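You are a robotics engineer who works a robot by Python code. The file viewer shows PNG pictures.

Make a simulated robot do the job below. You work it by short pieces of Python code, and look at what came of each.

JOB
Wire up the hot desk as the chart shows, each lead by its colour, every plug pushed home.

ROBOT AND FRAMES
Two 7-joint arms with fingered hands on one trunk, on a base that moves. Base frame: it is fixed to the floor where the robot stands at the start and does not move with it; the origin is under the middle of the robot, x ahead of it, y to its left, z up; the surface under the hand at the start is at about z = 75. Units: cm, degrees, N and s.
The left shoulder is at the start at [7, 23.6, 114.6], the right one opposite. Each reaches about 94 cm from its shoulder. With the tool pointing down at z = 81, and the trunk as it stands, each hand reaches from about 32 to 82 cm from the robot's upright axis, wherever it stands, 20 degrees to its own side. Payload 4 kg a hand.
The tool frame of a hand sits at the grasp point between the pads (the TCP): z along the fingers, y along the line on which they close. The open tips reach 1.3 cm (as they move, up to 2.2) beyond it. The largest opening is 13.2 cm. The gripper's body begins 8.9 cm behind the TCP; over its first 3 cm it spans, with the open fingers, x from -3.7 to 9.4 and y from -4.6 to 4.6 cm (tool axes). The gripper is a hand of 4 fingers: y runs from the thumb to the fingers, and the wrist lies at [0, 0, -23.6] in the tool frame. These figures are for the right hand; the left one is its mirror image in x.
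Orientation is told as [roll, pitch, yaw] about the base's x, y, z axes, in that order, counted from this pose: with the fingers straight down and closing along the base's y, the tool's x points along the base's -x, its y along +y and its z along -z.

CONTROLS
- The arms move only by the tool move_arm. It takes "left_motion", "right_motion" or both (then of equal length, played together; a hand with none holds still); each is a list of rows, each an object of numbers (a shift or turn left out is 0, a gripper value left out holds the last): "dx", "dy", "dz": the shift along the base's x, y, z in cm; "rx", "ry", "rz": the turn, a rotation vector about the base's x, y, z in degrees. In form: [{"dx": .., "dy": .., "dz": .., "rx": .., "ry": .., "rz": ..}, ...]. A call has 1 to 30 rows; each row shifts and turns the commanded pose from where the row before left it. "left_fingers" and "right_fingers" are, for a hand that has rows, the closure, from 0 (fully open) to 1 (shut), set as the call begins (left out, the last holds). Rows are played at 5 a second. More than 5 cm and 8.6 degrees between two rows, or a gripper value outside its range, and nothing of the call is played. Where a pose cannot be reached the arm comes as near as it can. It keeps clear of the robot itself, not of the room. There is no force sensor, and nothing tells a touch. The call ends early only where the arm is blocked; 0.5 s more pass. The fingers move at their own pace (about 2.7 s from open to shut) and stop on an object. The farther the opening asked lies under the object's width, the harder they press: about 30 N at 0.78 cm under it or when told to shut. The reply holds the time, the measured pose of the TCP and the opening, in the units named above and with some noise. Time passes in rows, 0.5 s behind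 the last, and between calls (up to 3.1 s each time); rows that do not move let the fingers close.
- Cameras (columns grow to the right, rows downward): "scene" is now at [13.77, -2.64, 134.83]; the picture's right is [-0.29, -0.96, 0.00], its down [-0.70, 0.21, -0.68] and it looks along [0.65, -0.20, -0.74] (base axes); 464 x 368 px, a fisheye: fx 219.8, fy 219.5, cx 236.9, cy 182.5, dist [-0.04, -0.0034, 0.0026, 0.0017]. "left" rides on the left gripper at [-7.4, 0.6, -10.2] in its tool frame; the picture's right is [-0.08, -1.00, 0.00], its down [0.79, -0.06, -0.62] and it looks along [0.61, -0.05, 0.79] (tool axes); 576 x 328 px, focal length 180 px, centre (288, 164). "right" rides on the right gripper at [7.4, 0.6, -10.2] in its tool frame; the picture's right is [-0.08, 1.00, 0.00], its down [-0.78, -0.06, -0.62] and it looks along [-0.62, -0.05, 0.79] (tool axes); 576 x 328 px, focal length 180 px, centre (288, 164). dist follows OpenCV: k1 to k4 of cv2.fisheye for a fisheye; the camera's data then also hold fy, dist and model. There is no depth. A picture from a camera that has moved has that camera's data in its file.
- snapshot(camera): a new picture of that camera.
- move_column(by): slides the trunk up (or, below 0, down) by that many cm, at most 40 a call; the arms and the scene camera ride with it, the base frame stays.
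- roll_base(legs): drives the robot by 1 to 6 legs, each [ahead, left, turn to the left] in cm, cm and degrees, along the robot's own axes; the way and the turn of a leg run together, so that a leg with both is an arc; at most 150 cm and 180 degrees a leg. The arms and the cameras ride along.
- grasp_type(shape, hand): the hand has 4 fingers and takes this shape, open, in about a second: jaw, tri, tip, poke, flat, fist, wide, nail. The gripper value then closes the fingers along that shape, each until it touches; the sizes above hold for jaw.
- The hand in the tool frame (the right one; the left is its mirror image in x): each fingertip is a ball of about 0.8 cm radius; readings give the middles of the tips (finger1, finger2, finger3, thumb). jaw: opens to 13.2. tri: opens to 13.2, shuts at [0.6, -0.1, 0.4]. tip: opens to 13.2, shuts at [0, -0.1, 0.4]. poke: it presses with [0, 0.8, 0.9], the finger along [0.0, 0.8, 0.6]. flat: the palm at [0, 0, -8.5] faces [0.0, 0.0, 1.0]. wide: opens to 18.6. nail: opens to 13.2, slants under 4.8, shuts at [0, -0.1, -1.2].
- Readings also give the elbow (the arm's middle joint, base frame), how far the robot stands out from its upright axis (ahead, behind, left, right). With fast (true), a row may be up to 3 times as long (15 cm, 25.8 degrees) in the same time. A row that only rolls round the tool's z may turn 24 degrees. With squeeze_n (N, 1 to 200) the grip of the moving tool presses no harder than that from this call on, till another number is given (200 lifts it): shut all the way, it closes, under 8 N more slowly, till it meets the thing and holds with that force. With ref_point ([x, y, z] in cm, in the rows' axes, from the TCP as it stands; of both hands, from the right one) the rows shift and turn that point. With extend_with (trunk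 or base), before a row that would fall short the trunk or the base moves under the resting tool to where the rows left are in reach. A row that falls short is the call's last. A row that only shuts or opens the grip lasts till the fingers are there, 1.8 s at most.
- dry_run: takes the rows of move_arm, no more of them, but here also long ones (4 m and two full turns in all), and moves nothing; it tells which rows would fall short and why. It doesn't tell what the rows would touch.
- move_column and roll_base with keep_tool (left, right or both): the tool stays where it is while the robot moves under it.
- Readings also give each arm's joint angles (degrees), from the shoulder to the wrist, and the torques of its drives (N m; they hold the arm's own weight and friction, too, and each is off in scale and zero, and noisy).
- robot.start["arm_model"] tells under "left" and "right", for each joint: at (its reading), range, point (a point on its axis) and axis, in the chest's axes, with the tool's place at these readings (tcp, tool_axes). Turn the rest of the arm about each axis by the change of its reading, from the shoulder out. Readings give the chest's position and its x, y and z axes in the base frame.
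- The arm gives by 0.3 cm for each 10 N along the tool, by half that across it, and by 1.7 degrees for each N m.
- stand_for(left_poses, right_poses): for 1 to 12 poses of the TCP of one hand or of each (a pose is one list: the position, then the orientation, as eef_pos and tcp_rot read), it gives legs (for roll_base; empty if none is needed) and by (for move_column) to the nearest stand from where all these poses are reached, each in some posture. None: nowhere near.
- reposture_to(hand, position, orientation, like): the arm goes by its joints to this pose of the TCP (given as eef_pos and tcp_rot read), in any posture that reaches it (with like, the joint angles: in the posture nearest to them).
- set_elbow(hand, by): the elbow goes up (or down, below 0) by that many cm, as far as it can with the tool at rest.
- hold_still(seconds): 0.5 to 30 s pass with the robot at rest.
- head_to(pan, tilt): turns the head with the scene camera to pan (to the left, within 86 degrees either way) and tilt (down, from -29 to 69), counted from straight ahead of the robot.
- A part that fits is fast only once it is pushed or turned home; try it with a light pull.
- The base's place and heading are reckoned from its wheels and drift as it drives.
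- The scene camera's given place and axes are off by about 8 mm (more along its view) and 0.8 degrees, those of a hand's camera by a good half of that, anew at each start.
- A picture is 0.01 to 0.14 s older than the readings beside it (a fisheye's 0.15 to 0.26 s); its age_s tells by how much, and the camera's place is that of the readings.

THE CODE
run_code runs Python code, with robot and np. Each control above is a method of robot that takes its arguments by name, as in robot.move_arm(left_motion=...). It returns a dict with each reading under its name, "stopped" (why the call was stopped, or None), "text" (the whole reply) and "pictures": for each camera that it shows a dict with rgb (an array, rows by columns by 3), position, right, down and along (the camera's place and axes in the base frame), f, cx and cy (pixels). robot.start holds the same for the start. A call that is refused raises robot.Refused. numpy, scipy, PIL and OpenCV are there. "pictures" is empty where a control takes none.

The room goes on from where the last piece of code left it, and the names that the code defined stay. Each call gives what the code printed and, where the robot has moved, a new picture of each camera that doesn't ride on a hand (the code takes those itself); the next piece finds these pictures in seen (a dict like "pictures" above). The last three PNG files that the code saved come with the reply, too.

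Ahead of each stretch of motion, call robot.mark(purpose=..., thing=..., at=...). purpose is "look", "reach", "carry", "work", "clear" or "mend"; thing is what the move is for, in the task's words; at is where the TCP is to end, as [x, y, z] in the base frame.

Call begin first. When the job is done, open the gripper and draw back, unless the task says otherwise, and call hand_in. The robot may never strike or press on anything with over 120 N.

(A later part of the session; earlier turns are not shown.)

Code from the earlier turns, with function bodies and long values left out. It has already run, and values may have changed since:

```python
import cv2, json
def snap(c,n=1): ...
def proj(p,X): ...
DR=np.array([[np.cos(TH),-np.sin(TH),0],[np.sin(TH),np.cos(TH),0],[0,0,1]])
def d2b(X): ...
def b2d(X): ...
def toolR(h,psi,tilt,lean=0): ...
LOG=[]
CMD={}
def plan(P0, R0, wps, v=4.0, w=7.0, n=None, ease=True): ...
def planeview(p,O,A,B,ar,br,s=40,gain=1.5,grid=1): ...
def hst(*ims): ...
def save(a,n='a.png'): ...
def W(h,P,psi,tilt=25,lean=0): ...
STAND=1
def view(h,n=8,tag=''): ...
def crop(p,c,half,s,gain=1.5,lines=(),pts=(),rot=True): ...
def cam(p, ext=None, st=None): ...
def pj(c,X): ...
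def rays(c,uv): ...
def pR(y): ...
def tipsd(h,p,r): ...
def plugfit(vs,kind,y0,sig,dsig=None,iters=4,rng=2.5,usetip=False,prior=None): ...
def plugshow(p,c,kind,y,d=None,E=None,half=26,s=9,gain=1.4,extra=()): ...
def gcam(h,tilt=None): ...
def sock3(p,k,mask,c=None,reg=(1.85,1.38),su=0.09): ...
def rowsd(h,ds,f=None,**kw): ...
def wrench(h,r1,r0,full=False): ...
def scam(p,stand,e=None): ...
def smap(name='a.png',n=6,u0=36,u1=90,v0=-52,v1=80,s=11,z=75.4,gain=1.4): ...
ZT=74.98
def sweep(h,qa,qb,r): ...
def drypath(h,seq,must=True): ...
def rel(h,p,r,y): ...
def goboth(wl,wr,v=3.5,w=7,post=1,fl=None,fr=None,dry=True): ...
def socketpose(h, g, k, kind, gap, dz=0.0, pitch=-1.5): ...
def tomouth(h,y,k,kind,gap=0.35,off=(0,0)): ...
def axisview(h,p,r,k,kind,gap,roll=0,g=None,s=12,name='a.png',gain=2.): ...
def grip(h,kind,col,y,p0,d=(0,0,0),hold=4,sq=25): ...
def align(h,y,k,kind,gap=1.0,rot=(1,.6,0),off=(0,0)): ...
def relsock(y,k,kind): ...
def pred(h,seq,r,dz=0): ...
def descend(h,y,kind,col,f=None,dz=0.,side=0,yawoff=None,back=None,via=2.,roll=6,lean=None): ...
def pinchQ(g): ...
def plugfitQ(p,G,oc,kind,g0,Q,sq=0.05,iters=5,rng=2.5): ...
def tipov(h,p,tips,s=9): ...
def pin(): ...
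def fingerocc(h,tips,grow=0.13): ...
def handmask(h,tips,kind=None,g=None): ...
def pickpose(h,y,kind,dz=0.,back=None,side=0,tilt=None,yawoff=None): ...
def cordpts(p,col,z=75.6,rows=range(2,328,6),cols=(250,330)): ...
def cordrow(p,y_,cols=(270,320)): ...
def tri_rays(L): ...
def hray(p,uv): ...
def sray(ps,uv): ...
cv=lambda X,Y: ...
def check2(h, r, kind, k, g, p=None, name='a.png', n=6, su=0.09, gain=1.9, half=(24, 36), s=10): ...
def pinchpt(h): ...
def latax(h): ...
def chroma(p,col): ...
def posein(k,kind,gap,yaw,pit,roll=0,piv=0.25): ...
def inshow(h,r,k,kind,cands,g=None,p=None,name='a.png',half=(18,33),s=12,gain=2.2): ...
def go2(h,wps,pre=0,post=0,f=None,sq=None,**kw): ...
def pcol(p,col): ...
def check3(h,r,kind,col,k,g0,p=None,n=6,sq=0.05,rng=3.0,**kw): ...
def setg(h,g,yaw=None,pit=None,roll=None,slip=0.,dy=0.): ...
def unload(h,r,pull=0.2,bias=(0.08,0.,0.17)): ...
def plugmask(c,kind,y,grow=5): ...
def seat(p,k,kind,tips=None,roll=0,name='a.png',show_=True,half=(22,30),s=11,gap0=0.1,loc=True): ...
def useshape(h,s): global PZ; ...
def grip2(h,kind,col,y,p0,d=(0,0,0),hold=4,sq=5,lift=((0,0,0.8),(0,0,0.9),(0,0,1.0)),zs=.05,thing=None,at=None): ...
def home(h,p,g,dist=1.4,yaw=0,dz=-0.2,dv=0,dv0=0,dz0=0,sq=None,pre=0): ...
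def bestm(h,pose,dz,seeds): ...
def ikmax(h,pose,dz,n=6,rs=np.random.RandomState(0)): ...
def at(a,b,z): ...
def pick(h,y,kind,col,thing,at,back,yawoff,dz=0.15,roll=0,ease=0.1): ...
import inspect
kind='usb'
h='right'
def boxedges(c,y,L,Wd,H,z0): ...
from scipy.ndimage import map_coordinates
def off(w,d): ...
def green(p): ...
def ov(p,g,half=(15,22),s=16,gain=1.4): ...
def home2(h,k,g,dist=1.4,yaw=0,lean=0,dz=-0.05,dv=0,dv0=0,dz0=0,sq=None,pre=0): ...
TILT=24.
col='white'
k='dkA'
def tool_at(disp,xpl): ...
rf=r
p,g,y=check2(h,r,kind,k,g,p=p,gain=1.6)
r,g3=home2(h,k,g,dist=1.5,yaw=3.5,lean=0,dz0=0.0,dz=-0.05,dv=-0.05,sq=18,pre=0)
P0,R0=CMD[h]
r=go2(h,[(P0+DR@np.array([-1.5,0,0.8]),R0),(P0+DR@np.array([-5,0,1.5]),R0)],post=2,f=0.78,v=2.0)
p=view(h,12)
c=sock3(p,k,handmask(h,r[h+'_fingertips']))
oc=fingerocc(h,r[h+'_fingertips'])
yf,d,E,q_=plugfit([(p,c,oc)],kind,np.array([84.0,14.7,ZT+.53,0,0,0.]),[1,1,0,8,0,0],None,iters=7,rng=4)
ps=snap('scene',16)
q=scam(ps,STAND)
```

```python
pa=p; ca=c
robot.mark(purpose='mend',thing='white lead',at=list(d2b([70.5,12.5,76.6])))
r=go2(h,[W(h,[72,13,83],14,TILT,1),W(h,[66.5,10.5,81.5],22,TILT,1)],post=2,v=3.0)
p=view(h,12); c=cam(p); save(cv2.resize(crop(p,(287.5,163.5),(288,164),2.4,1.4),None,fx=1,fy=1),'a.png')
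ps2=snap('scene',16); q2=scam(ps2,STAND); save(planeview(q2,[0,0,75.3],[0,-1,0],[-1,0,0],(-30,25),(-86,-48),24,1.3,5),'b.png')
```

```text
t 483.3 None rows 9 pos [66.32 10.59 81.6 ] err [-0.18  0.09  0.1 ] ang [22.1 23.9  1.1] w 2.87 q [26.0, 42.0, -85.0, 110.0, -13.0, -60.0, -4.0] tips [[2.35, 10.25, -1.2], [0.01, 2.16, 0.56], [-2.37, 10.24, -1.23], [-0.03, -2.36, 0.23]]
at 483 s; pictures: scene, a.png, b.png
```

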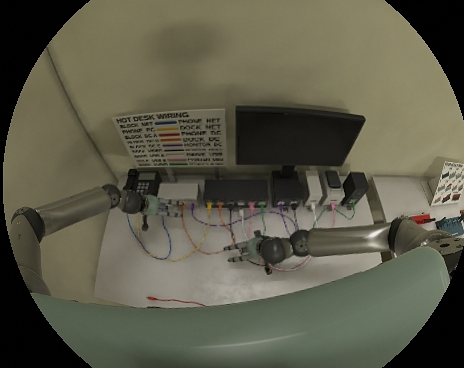

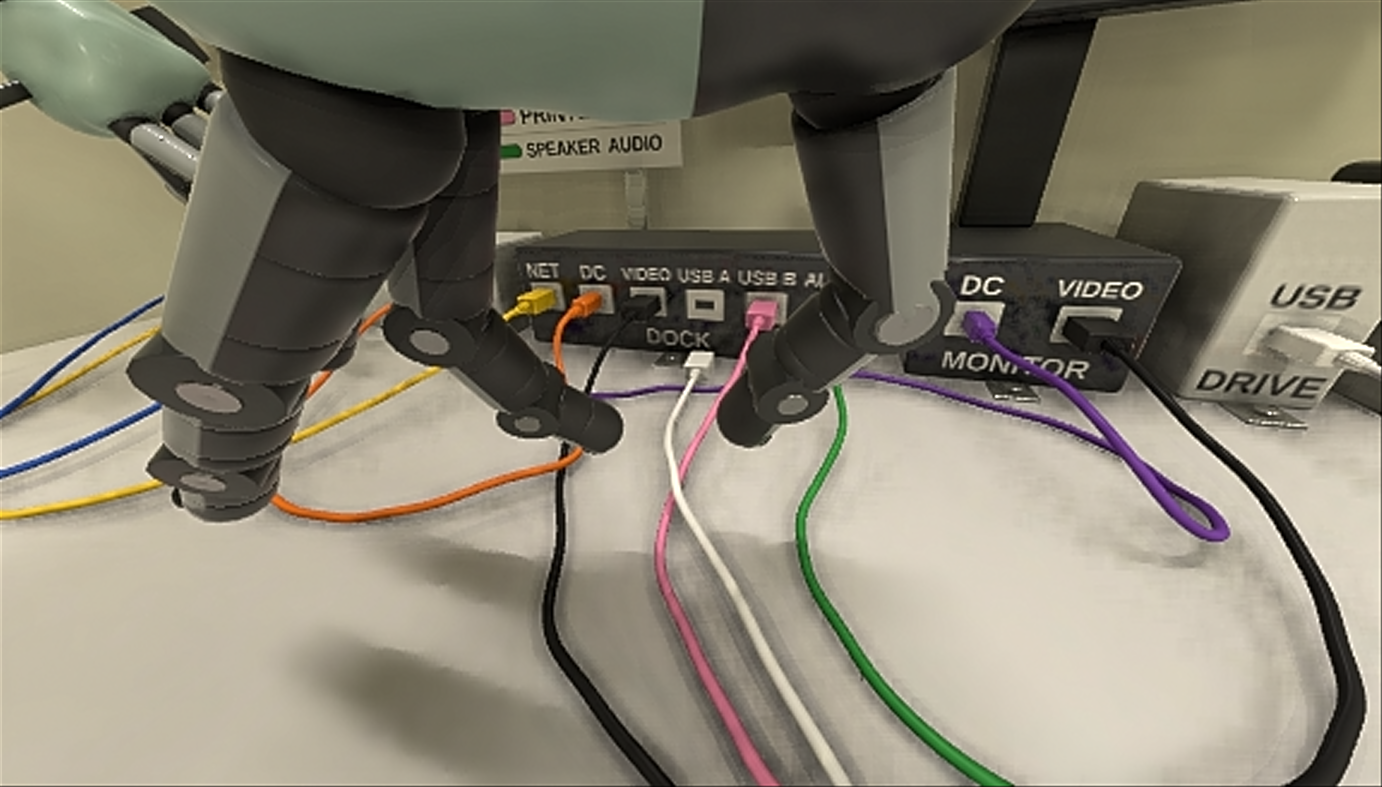

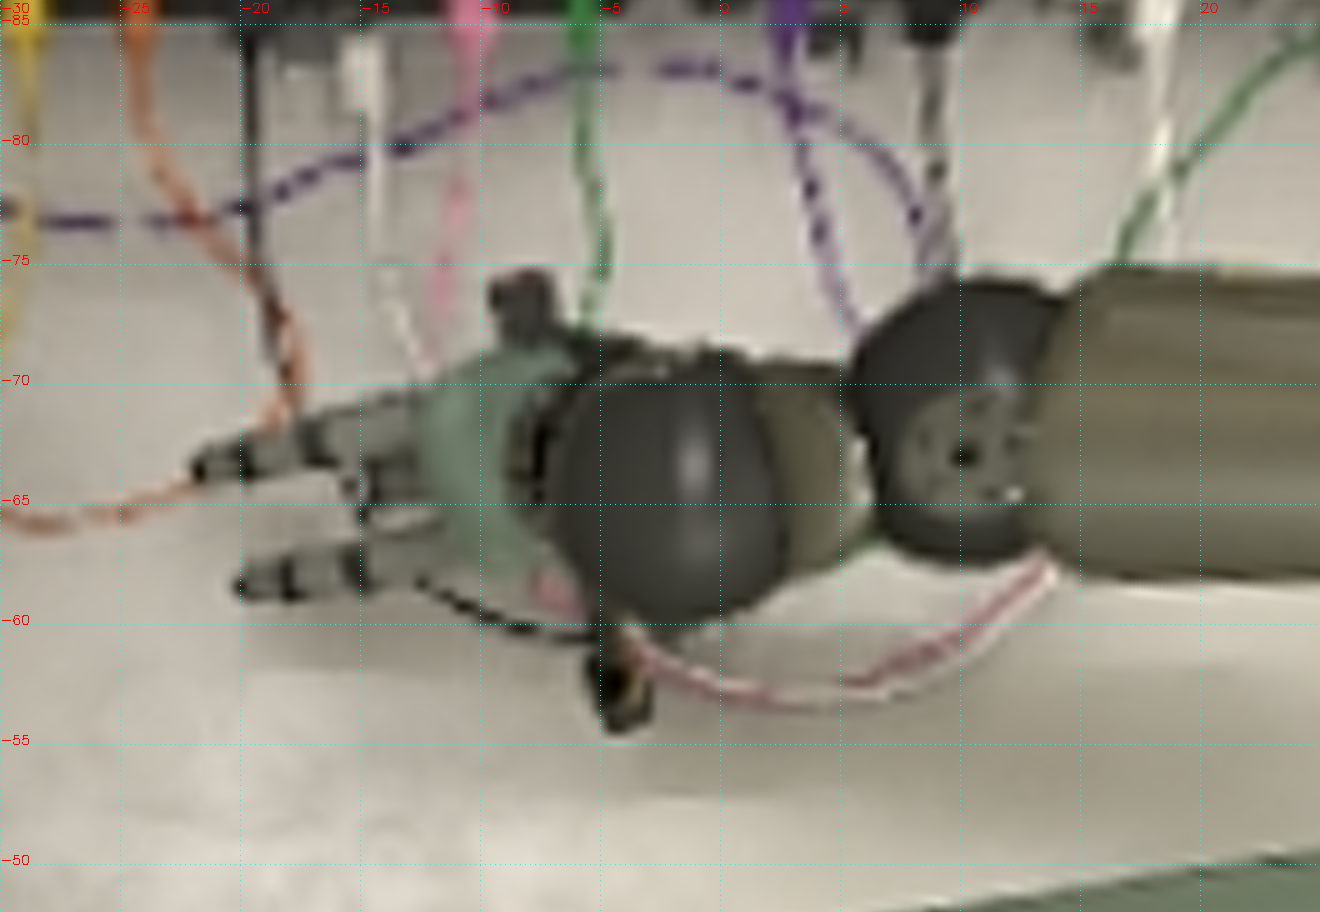

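```python
def rawuv(x,y,s=2.4): return np.array([575-(x/s-0.5),327-(y/s-0.5)])
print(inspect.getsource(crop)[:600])
ga=pa['rgb'].astype(float).min(2); gb=p['rgb'].astype(float).min(2)
sm=ps2['rgb'].astype(float).min(2); sm1=ps['rgb'].astype(float).min(2)
for nm,(x_,y_) in [('w',(690,385)),('w',(676,410)),('w',(669,435)),('w',(670,460)),('X',(676,488)),('w',(690,517)),('w',(712,555)),('w',(735,592)),('w',(770,660)),('w',(810,735))]:
    uv=rawuv(x_,y_); d=rays(c,uv); out=[]
    for z in (75.2,75.7,76.2,76.7):
        X=c[0]+d*(z-c[0][2])/d[2]; ua=pj(ca,X); va=map_coordinates(ga,[[ua[1]],[ua[0]]],order=1)[0] if 0<ua[1]<327 else -1
        s=proj(q,X[None])[0]; vs=map_coordinates(sm1,[[s[1]],[s[0]]],order=1)[0]
        out.append(f'{X[0]:.1f},{X[1]:.1f}:{va:.0f}/{vs:.0f}')
    print(nm,out)
save(hst(crop(p,rawuv(690,520),(30,60),7,1.3),crop(pa,pj(ca,np.array([75,14,75.5])),(40,60),7,1.3)),'a.png')
```

```text
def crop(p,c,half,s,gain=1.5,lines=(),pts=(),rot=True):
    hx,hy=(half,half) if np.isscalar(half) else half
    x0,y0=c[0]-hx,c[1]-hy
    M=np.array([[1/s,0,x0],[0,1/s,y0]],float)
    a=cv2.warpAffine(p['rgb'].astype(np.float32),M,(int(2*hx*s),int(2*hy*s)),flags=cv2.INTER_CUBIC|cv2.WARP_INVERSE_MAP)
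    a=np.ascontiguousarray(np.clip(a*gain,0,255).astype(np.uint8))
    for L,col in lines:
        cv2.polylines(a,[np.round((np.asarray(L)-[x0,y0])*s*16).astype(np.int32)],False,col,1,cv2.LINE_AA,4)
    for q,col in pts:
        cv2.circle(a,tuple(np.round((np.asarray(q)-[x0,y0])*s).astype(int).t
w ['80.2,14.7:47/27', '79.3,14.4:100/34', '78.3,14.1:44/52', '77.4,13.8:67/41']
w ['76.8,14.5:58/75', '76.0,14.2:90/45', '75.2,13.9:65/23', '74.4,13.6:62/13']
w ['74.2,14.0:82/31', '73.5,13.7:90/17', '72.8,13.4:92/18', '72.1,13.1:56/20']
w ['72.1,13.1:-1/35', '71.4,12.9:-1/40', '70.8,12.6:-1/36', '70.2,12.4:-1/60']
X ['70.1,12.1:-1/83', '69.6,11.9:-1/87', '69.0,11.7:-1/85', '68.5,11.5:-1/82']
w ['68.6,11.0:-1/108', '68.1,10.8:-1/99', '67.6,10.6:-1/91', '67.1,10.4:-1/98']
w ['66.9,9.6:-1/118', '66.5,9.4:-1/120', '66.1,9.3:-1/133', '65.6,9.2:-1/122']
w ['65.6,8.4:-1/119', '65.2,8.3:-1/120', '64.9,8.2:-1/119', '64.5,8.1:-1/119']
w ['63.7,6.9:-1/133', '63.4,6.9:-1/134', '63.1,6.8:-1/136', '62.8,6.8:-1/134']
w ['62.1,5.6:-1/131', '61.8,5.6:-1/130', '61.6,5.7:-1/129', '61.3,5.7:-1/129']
at 483 s; pictures: a.png
```

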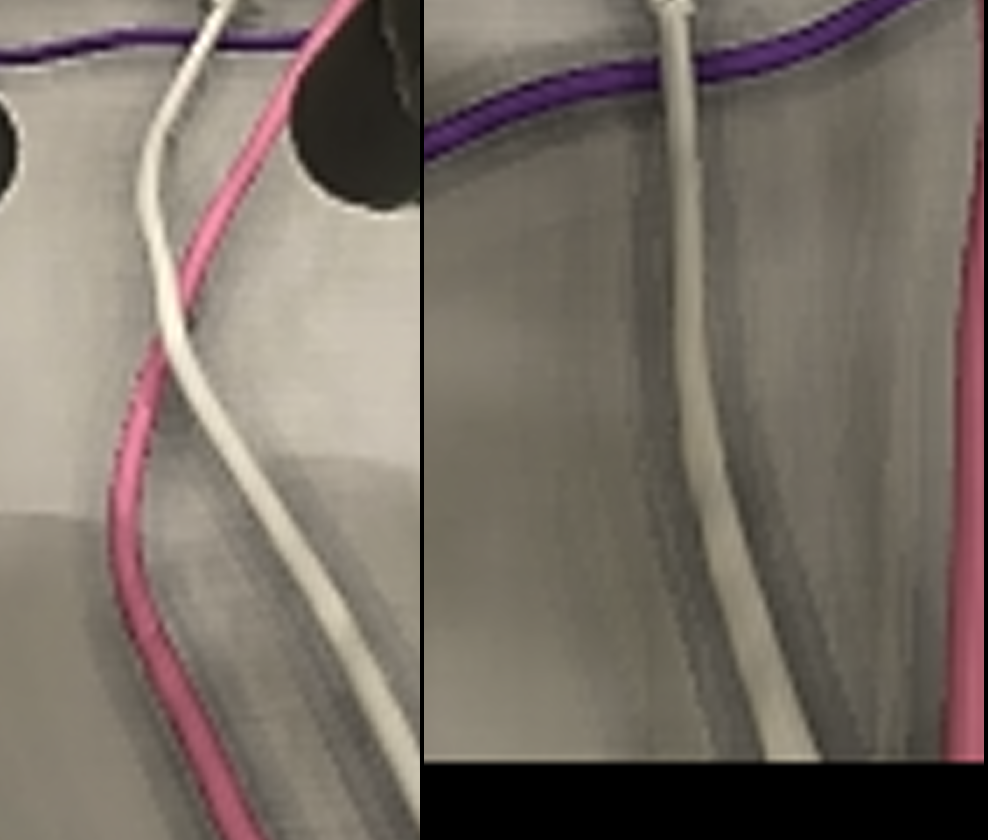

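```python
X0=np.array([69.4,11.85,75.85]); psi=32.
def tcp_for(X,psi,t,ln=1.0):
    R=toolR(h,psi,t,ln); return X-R@np.array([0,-0.1,0.42])
Pg=tcp_for(np.r_[X0[:2],76.05],psi,TILT); print(Pg.round(2))
fw=np.array([np.cos(np.radians(psi)),np.sin(np.radians(psi)),0])
r=go2(h,[W(h,Pg-0.6*fw+[0,0,1.6],psi,TILT,1)],post=2,v=2.2,f=0.87); rf=r
pb=view(h,10); cb=cam(pb)
d=rays(c,rawuv(676,488)); Xs=np.array([c[0]+d*(z-c[0][2])/d[2] for z in (75.2,75.7,76.2,76.7)])
save(crop(pb,pj(gcam(h),[0,0,-1.5]),(50,40),10,1.4,[],[(u_,(255,0,0)) for u_ in pj(cb,Xs)]),'a.png'); print(tipsd(h,pb,r).round(2))
```

```text
[69.21 11.84 76.44]
t 485.0 None rows 6 pos [68.64 11.77 77.98] err [-0.06  0.24 -0.06] ang [31.6 23.9  1.3] w 1.73 q [29.0, 40.0, -86.0, 100.0, -14.0, -49.0, -11.0] tips [[2.34, 10.26, -1.26], [0.02, 1.62, 0.5], [-2.37, 10.24, -1.23], [-0.08, -1.88, 0.4]]
[[61.11 19.01 78.28]
 [68.05 13.16 77.43]
 [64.81 21.23 80.16]
 [69.93 10.2  77.49]]
at 485 s; pictures: scene, a.png
```

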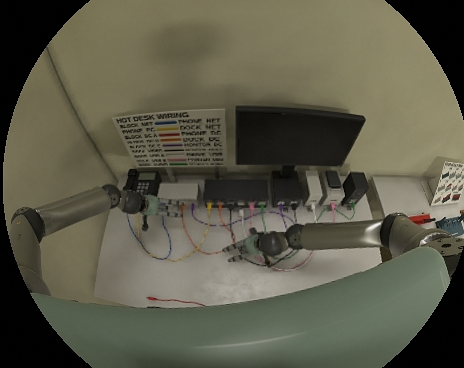

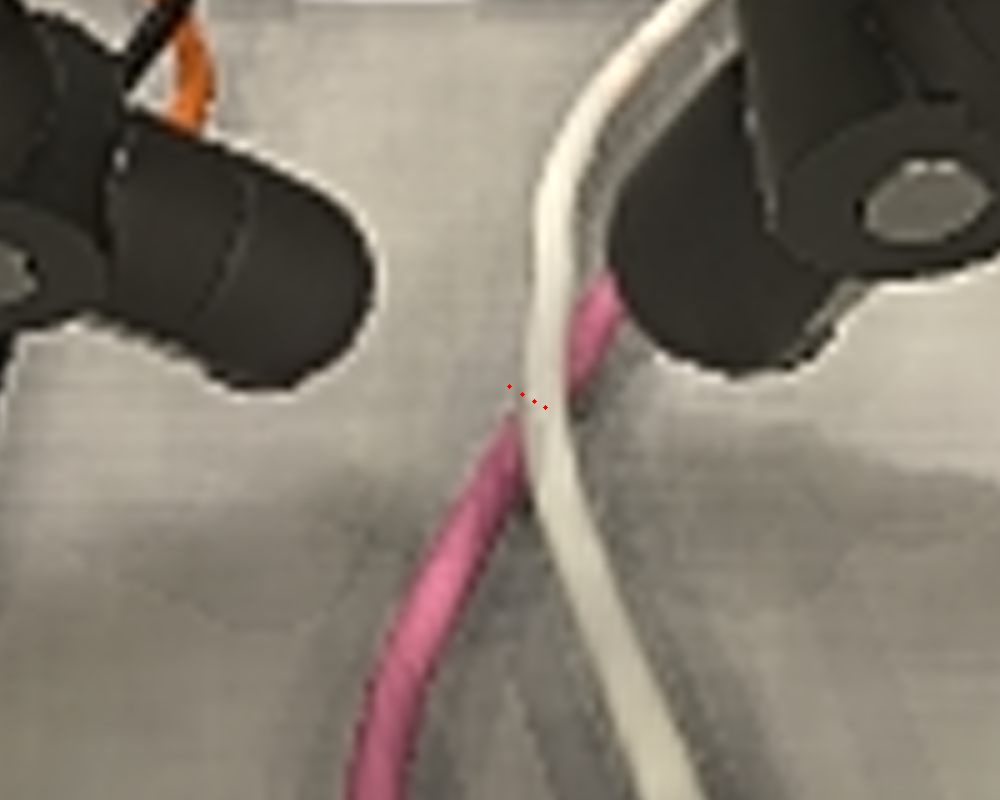

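```python
cc=pj(gcam(h),[0,0,-1.5]); uvx=np.array([cc[0]+50-546/10,cc[1]+40-397/10]); d2=rays(cb,uvx)
print([ (cb[0]+d2*(z-cb[0][2])/d2[2]).round(2).tolist() for z in (75.4,75.8,76.2)])
Xc=cb[0]+d2*(75.9-cb[0][2])/d2[2]; tips=tipsd(h,pb,r); mid=(tips[1]+tips[3])/2+np.array([-np.sin(np.radians(psi)),np.cos(np.radians(psi)),0])*0.09
dd=np.r_[Xc[:2]-mid[:2],76.2-b2d(CMD[h][0])[2]]; print(Xc.round(2),mid.round(2),dd.round(2))
r=rowsd(h,[dd*[.6,.6,.3],dd*[.4,.4,.4],dd*[0,0,.3],(0,0,0)]); F=wrench(h,r,rf)
pb=view(h,10); save(crop(pb,pj(gcam(h),[0,0,-.5]),(50,36),10,1.6),'a.png'); print(tipsd(h,pb,r).round(2))
```

```text
[[70.05, 12.07, 75.4], [69.58, 11.79, 75.8], [69.1, 11.51, 76.2]]
[69.46 11.72 75.9 ] [68.94 11.76 77.46] [ 0.52 -0.04 -1.84]
t 485.9 None pos [69.27 11.73 76.61] err [0.06 0.24 0.41] ang [31.6 24.1  1.1] w 1.73 tips [[2.27, 10.25, -1.26], [0.02, 1.62, 0.5], [-2.37, 10.24, -1.23], [0.03, -1.71, 0.3]] tq [7.47, 5.09, 2.44, 2.54, -0.17, 0.08, -0.04]
   push force (desk) [  0.2   1.9 -10.7] res [ 0.78  0.3  -0.7  -0.02 -0.03  0.05 -0.01]
[[61.7  19.1  76.97]
 [68.56 13.2  76.1 ]
 [65.35 21.28 78.83]
 [70.22 10.31 76.22]]
at 486 s; pictures: scene, a.png
```

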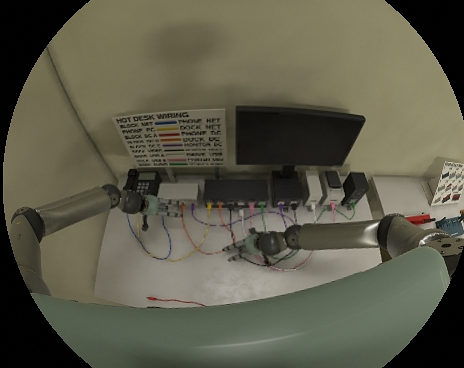

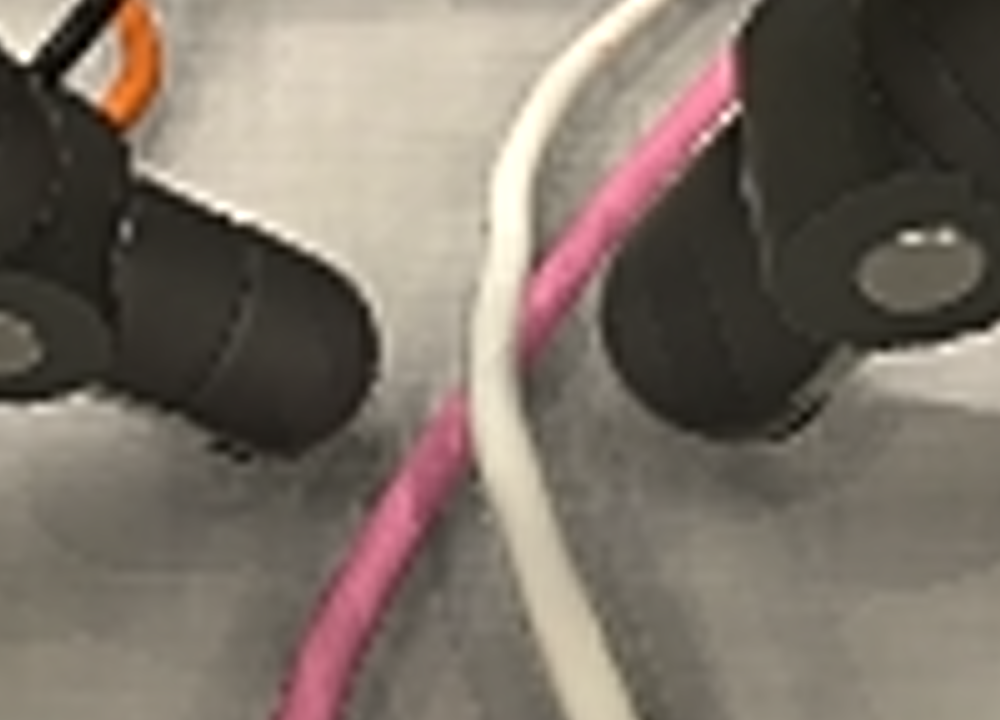

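```python
r=rowsd(h,[(0,0,0.25)]+[(0,0,0)]*4,f=1.0,squeeze_n=3)
p1=view(h,4); im1=crop(p1,pj(gcam(h),[0,0,-.5]),(40,36),8,1.7)
save(im1,'a.png')
```

```text
t 487.4 None pos [69.25 11.55 76.8 ] err [0.03 0.06 0.35] ang [31.6 23.9  1. ] w 0.0 tips [[2.29, 10.12, -1.13], [0.0, 0.75, 0.73], [-2.28, 10.08, -1.06], [0.01, -1.14, 0.57]] tq [8.05, 4.8, 3.75, 3.38, 0.11, 0.26, -0.04]
at 487 s; pictures: scene, a.png
```

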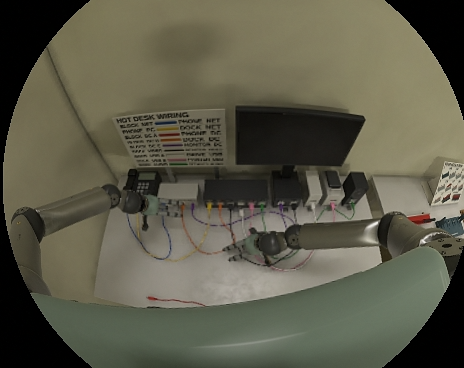

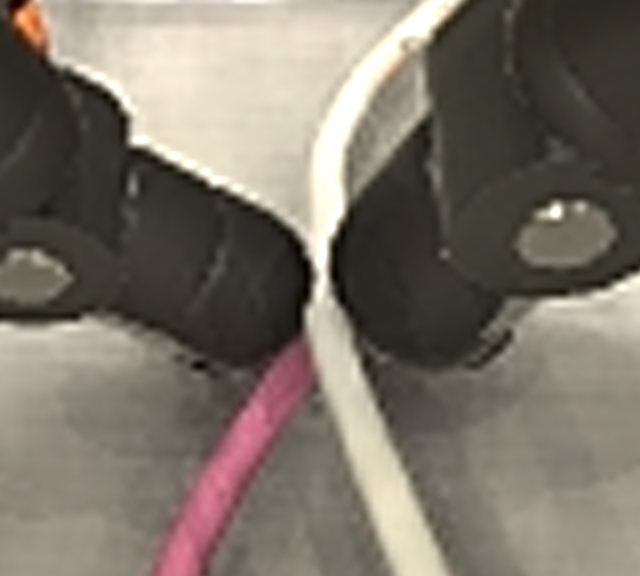

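```python
r=rowsd(h,[(0,0,0.5),(0,0,0.6),(0,0,0.7),(0,0,0.7),(0,0,0)])
p1=view(h,6); save(hst(crop(p1,pj(gcam(h),[0,0,-.5]),(40,36),8,1.7),crop(p1,(287.5,150),(130,100),3,1.4)),'a.png')
```

```text
t 488.6 None pos [69.01 11.5  78.87] err [-0.21  0.01 -0.08] ang [31.7 23.9  1.3] w 0.0 tips [[2.25, 9.12, -0.34], [0.0, 0.75, 0.73], [-2.28, 9.06, -0.28], [0.01, -1.14, 0.57]] tq [9.75, 5.32, 5.82, 4.64, 0.75, -0.14, -0.06]
at 489 s; pictures: scene, a.png
```

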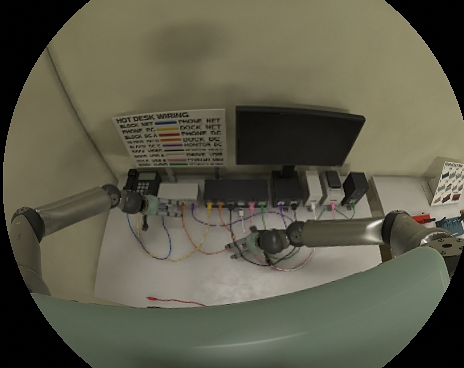

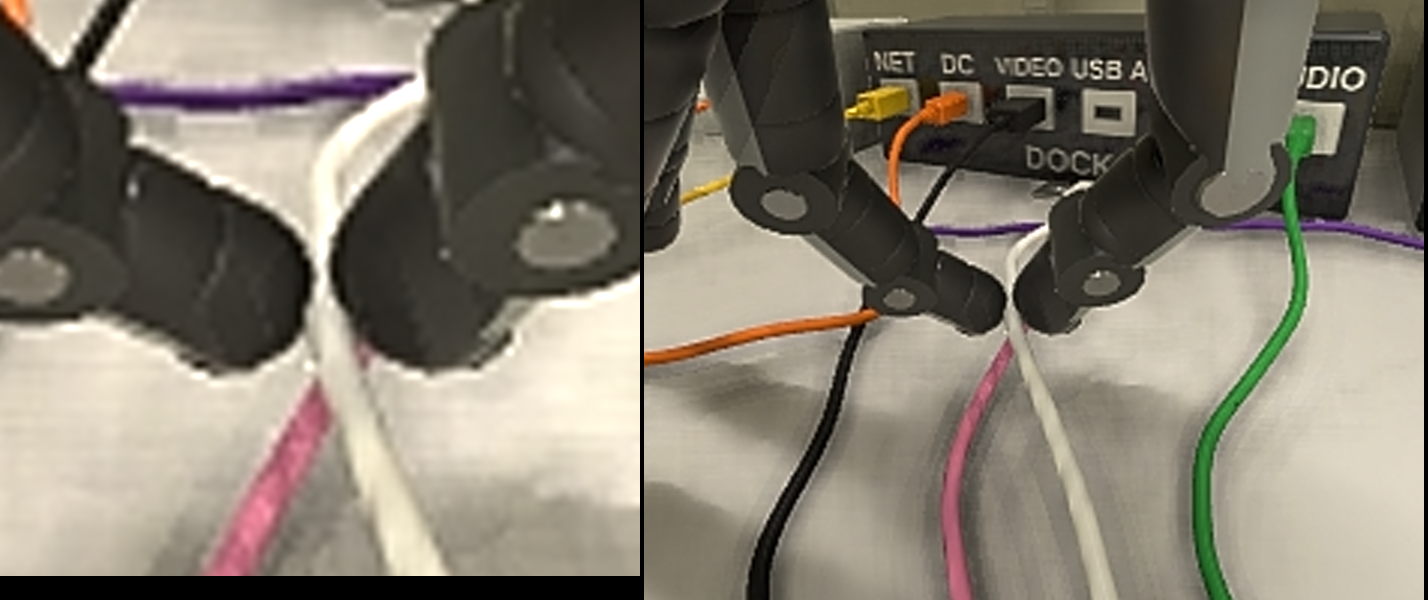

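```python
wps=[W(h,[70.5,12.3,84],32,TILT,1),W(h,[71.5,13,89],32,TILT,1),W(h,[69,13,93],36,TILT,1)]
seq=plan(*CMD[h],wps,v=1.8); drypath(h,seq)
r=go2(h,wps,post=2,v=1.8)
p=view(h,6); save(cv2.resize(crop(p,(287.5,163.5),(288,164),2,1.4),None,fx=1,fy=1),'a.png')
pl=view('left',6); save(cv2.resize(crop(pl,(287.5,163.5),(288,164),2,1.4),None,fx=1,fy=1),'c.png')
ps2=snap('scene',8); q2=scam(ps2,STAND); save(planeview(q2,[0,0,75.3],[0,-1,0],[-1,0,0],(-40,25),(-90,-42),18,1.3,5),'b.png')
```

```text
every row is in reach
t 491.1 None rows 12 pos [69.12 13.02 92.84] err [ 0.12  0.02 -0.16] ang [36.1 23.8  1.1] w 0.0 q [34.0, 41.0, -69.0, 121.0, -62.0, -57.0, 21.0] tips [[2.25, 9.12, -0.34], [0.0, 0.75, 0.73], [-2.28, 9.06, -0.28], [0.01, -1.14, 0.57]]
at 495 s; pictures: scene, a.png, c.png, b.png
```

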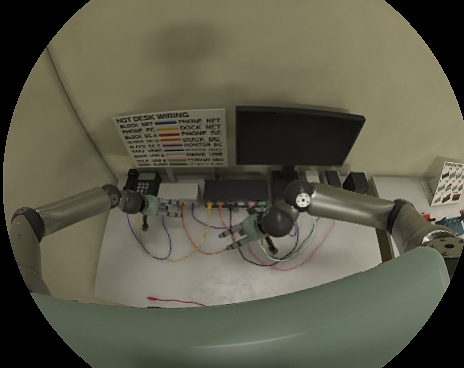

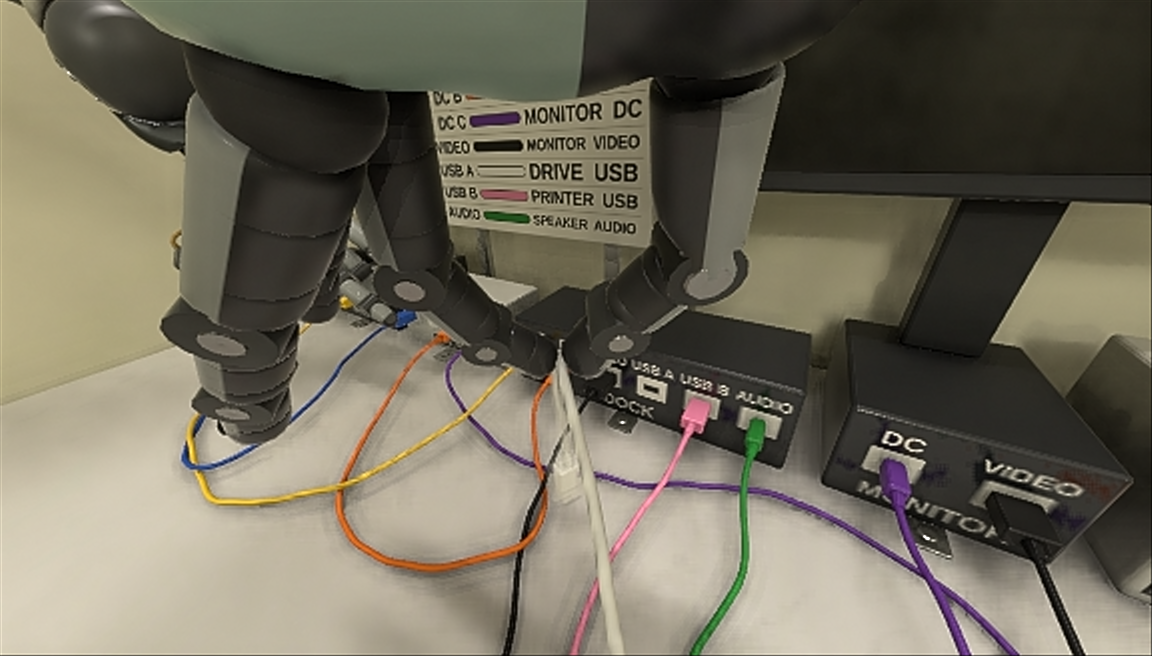

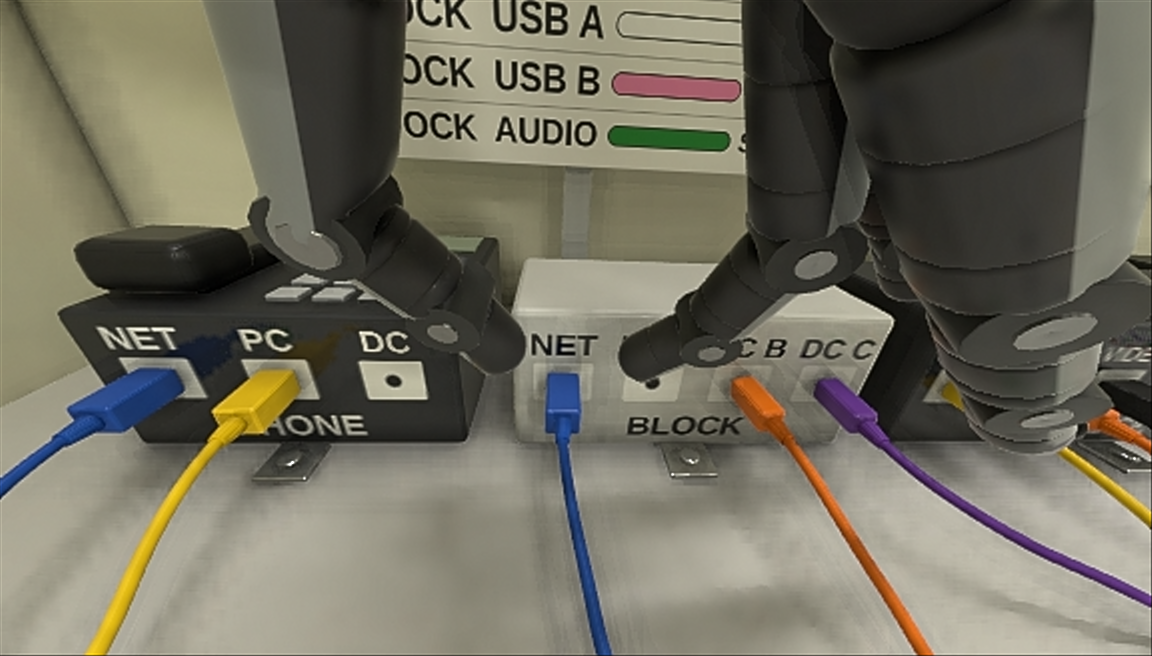

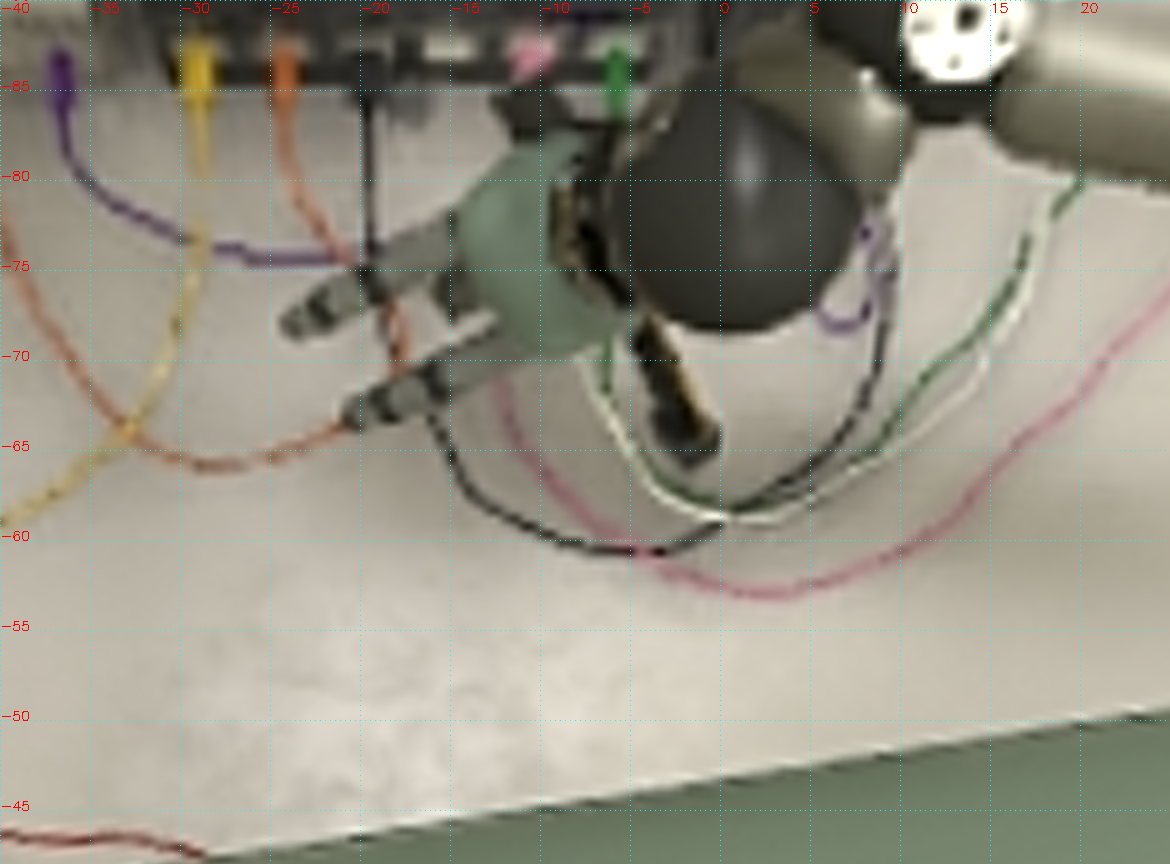

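```python
robot.mark(purpose='mend',thing='white lead',at=list(d2b([51.5,14,78.5])))
wps=[W(h,[64,15,95],48,TILT,1),W(h,[54,21,95],78,TILT,1),W(h,[51.5,23.5,93.5],88,TILT,1)]
wps2=[W(h,[51.5,22.5,90],88,TILT,1),W(h,[51.5,18.5,85],88,TILT,1),W(h,[51.5,14.5,80.5],88,TILT,1),W(h,[51.5,13.5,78.5],88,TILT,1)]
seq=plan(*CMD[h],wps+wps2,v=3); drypath(h,seq); pred(h,seq[::4]+[seq[-1]],r)
r=go2(h,wps,post=2,v=2.5,w=6)
p=view(h,4); ima=crop(p,(287.5,110),(100,100),4,1.3)
r=go2(h,wps2,post=1,v=1.8)
p=view(h,6); save(hst(ima,crop(p,(287.5,150),(100,100),4,1.3)),'a.png'); ps=smap('b.png')
```

```text
every row is in reach
   [68. 13. 94.] [ 34.  41. -69. 123. -63. -57.  20.] err 0.0 margin 21.0 elbow [ 58. -25. 120.]
   [59. 18. 95.] [ 34.  38. -75. 129. -67. -55.  10.] err 0.0 margin 15.0 elbow [ 58. -23. 119.]
   [51. 23. 93.] [ 34.  28. -81. 124. -66. -52. -10.] err 0.0 margin 18.0 elbow [ 59. -17. 116.]
   [52. 17. 84.] [ 25.  41. -87. 116. -33. -45. -46.] err 0.0 margin 28.0 elbow [ 54. -25. 117.]
   [52. 14. 78.] [ 22.  44. -90. 109. -22. -38. -57.] err 0.0 margin 35.0 elbow [ 52. -27. 118.]
t 498.1 None rows 13 pos [51.47 23.65 93.58] err [-0.03  0.15  0.08] ang [88.1 24.   1.1] w 0.0 q [35.0, 27.0, -81.0, 125.0, -68.0, -52.0, -8.0] tips [[2.25, 9.12, -0.34], [0.0, 0.75, 0.73], [-2.28, 9.06, -0.28], [0.01, -1.14, 0.57]]
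t 501.7 None rows 13 pos [51.66 13.52 78.59] err [0.16 0.02 0.09] ang [87.9 23.9  1.2] w 0.0 q [23.0, 44.0, -90.0, 109.0, -22.0, -38.0, -56.0] tips [[2.25, 9.12, -0.34], [0.0, 0.75, 0.73], [-2.28, 9.06, -0.28], [0.01, -1.14, 0.57]]
at 502 s; pictures: scene, a.png, b.png
```

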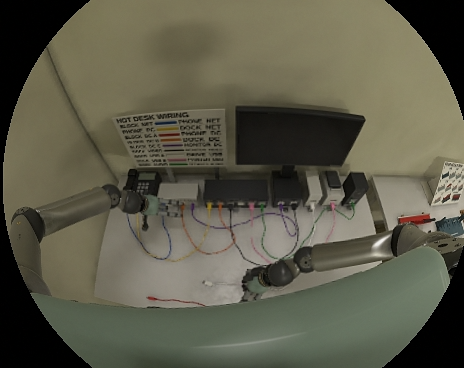

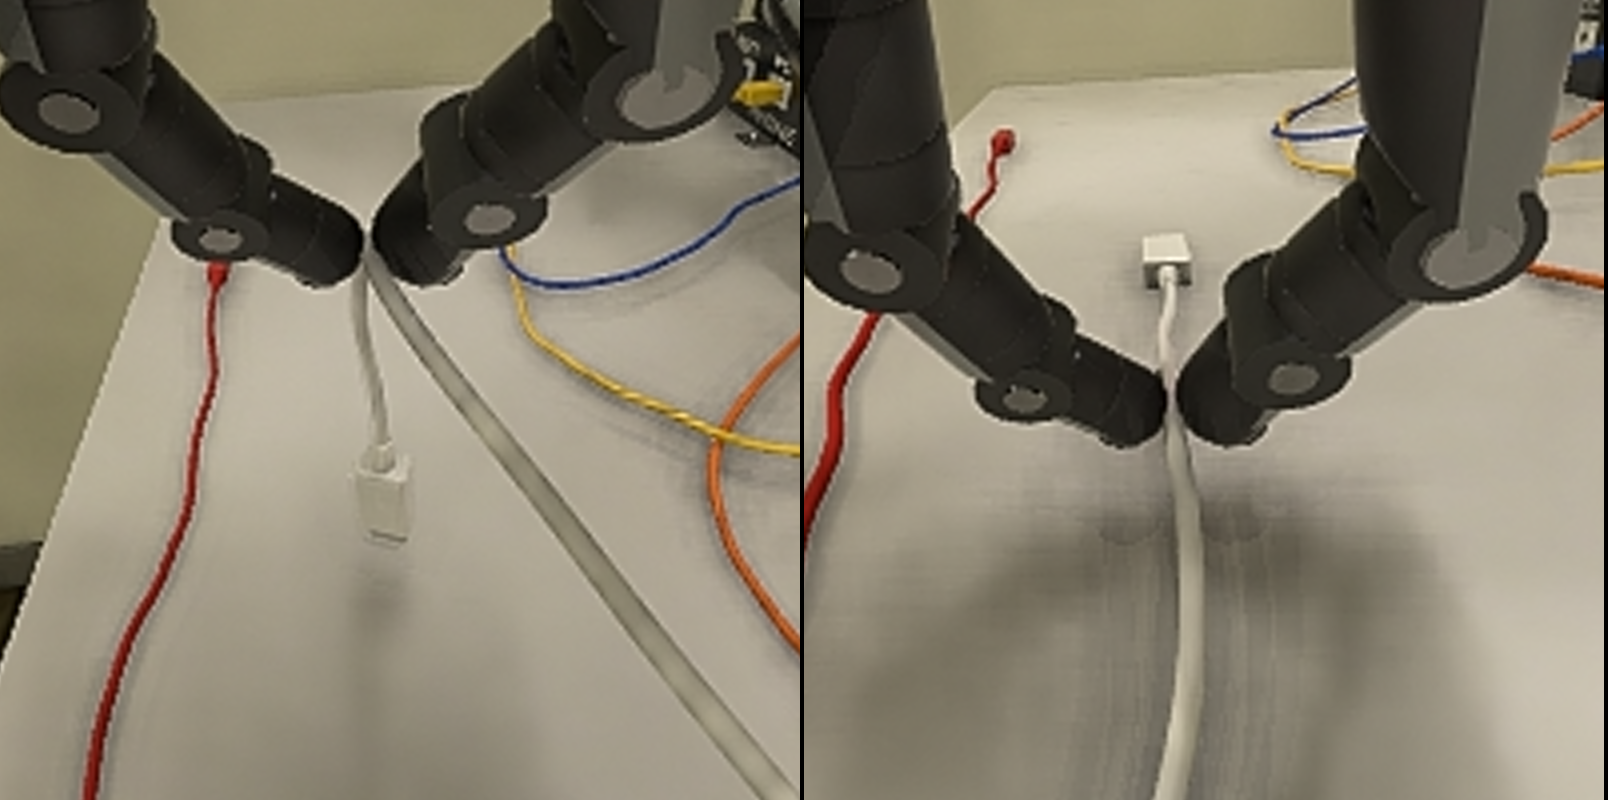

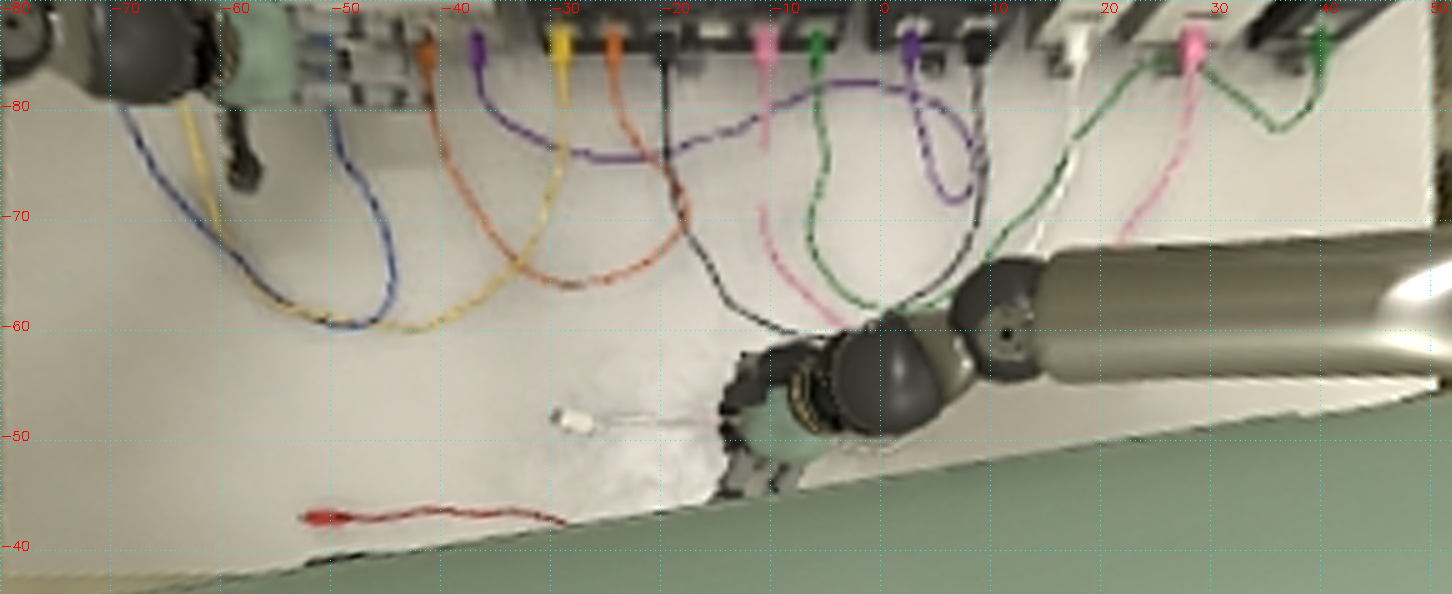

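```python
robot.mark(purpose='mend',thing='white lead',at=list(d2b([51.8,26.5,76.1])))
r=go2(h,[W(h,[51.5,13.8,77.6],88,TILT,1)],n=2,post=1,f=0.775)
r=go2(h,[W(h,[51.6,17,80.5],89,TILT,1),W(h,[51.7,22.8,81.5],90,TILT,1)],post=1,v=3)
p=view(h,12); c=cam(p); oc=fingerocc(h,r[h+'_fingertips'])
y=np.array([51.9,28.7,ZT+.53,85,0,0.])
y1,d,E,q_=plugfit([(p,c,oc)],kind,y,[.5,.5,0,8,0,0],None,iters=7,rng=3.5); print(y1.round(2),q_)
save(hst(plugshow(p,c,kind,y1,None,E[0],half=30,s=8,gain=1.2),cv2.resize(crop(p,(287.5,163.5),(288,164),1.46,1.2),None,fx=1,fy=1)),'a.png')
```

```text
t 502.7 None rows 3 pos [51.56 13.8  77.71] err [ 0.06 -0.    0.11] ang [87.9 23.9  1.2] w 2.86 q [22.0, 43.0, -90.0, 107.0, -21.0, -37.0, -57.0] tips [[2.27, 10.21, -1.22], [0.06, 2.37, 0.51], [-2.27, 10.34, -1.18], [-0.02, -2.25, 0.38]]
t 504.2 None rows 6 pos [51.73 22.84 81.59] err [0.03 0.04 0.09] ang [89.7 24.   1.2] w 2.94 q [26.0, 31.0, -87.0, 107.0, -35.0, -46.0, -45.0] tips [[2.27, 10.21, -1.22], [0.06, 2.37, 0.51], [-2.27, 10.34, -1.18], [0.02, -2.5, 0.35]]
[52.36 28.74 75.51 76.74  0.    0.  ] (47, 0.332)
at 504 s; pictures: scene, a.png
```

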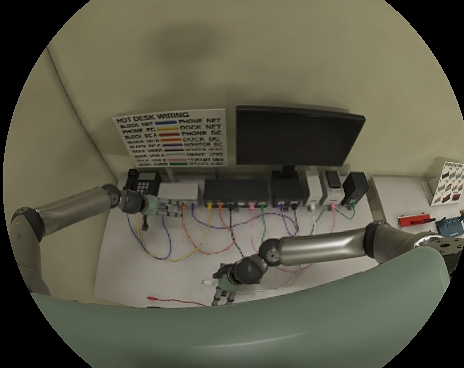

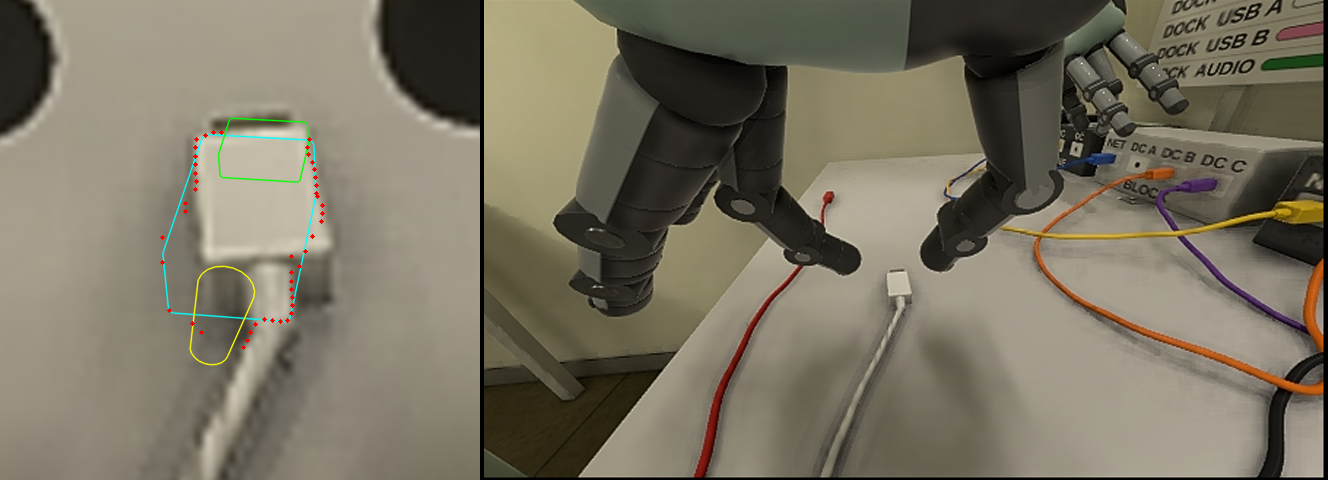

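```python
y=np.array([52.2,28.9,ZT+.53,91,0,0.])
y1,d,E,q_=plugfit([(p,c,oc)],kind,y,[.3,.3,0,4,0,0],None,iters=6,rng=1.6); print(y1.round(2),q_)
save(hst(plugshow(p,c,kind,y,None,None,half=24,s=12,gain=1.2),plugshow(p,c,kind,y1,None,E[0],half=24,s=12,gain=1.2)),'a.png')
```

```text
[52.24 28.88 75.51 91.63  0.    0.  ] (60, 0.139)
at 504 s; pictures: a.png
```

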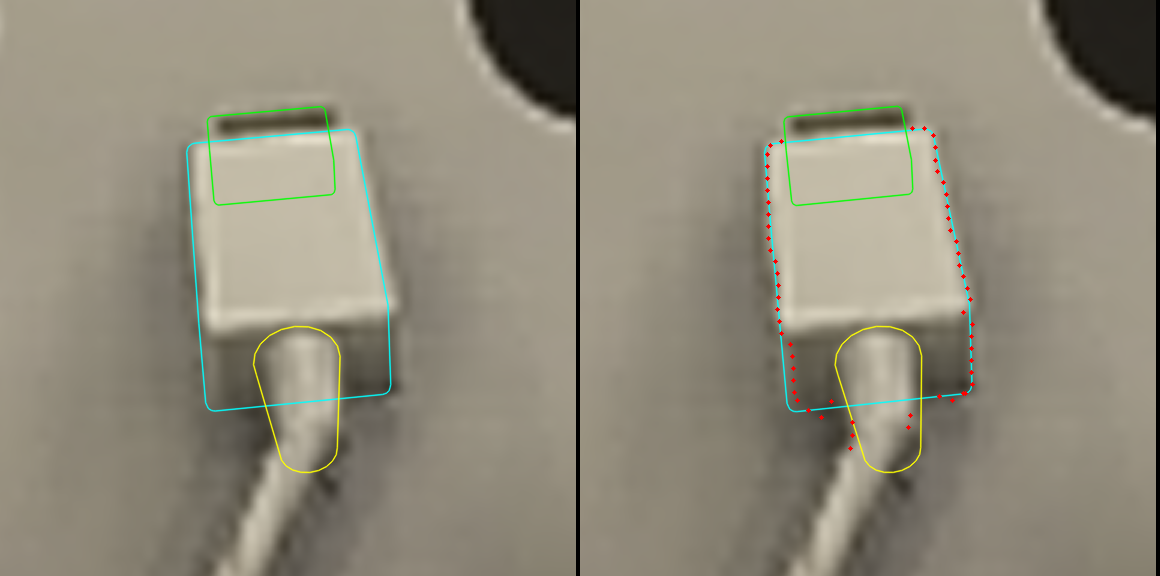

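```python
TILT=22.; G=gcam(h); y=y1; rf=LOG[-1]
r,p,y2=descend(h,y,kind,col,back=2.4,yawoff=4,via=2.0,roll=0,dz=0.05,lean=1.0); F=wrench(h,r,rf)
T=(tipsd(h,p,r)-y2[:3])@pR(np.r_[y2[:4],0,0]); print(T.round(2), tipsd(h,p,r)[:,2].round(2))
```

```text
t 505.4 None rows 6 pos [52.41 26.43 76.48] err [0.19 0.13 0.43] ang [95.4 22.4  0.7] w 2.99 q [28.0, 21.0, -90.0, 92.0, -34.0, -41.0, -52.0] tips [[2.27, 10.21, -1.22], [0.06, 2.37, 0.51], [-2.27, 10.34, -1.18], [0.05, -2.48, 0.31]]
   tool [52.41 26.39 76.39] [95.4 22.4  0.7] cmd [52.22 26.3  76.05]
   plug [52.13 28.94 75.3  92.21  0.    0.  ] (78, 0.257)
   tips rel. plug [[-5.68, 9.87, 1.48], [-2.55, 2.2, 0.62], [-1.48, 10.21, 3.18], [-2.35, -2.65, 0.75]]
   push force (desk) [ -2.2   1.3 -12.4] res [ 0.69 -2.17  0.58 -0.33 -0.19 -0.13  0.13]
[[-5.68  9.87  1.48]
 [-2.55  2.2   0.62]
 [-1.48 10.21  3.18]
 [-2.35 -2.65  0.75]] [76.78 75.92 78.47 76.05]
at 505 s; pictures: scene, a.png
```

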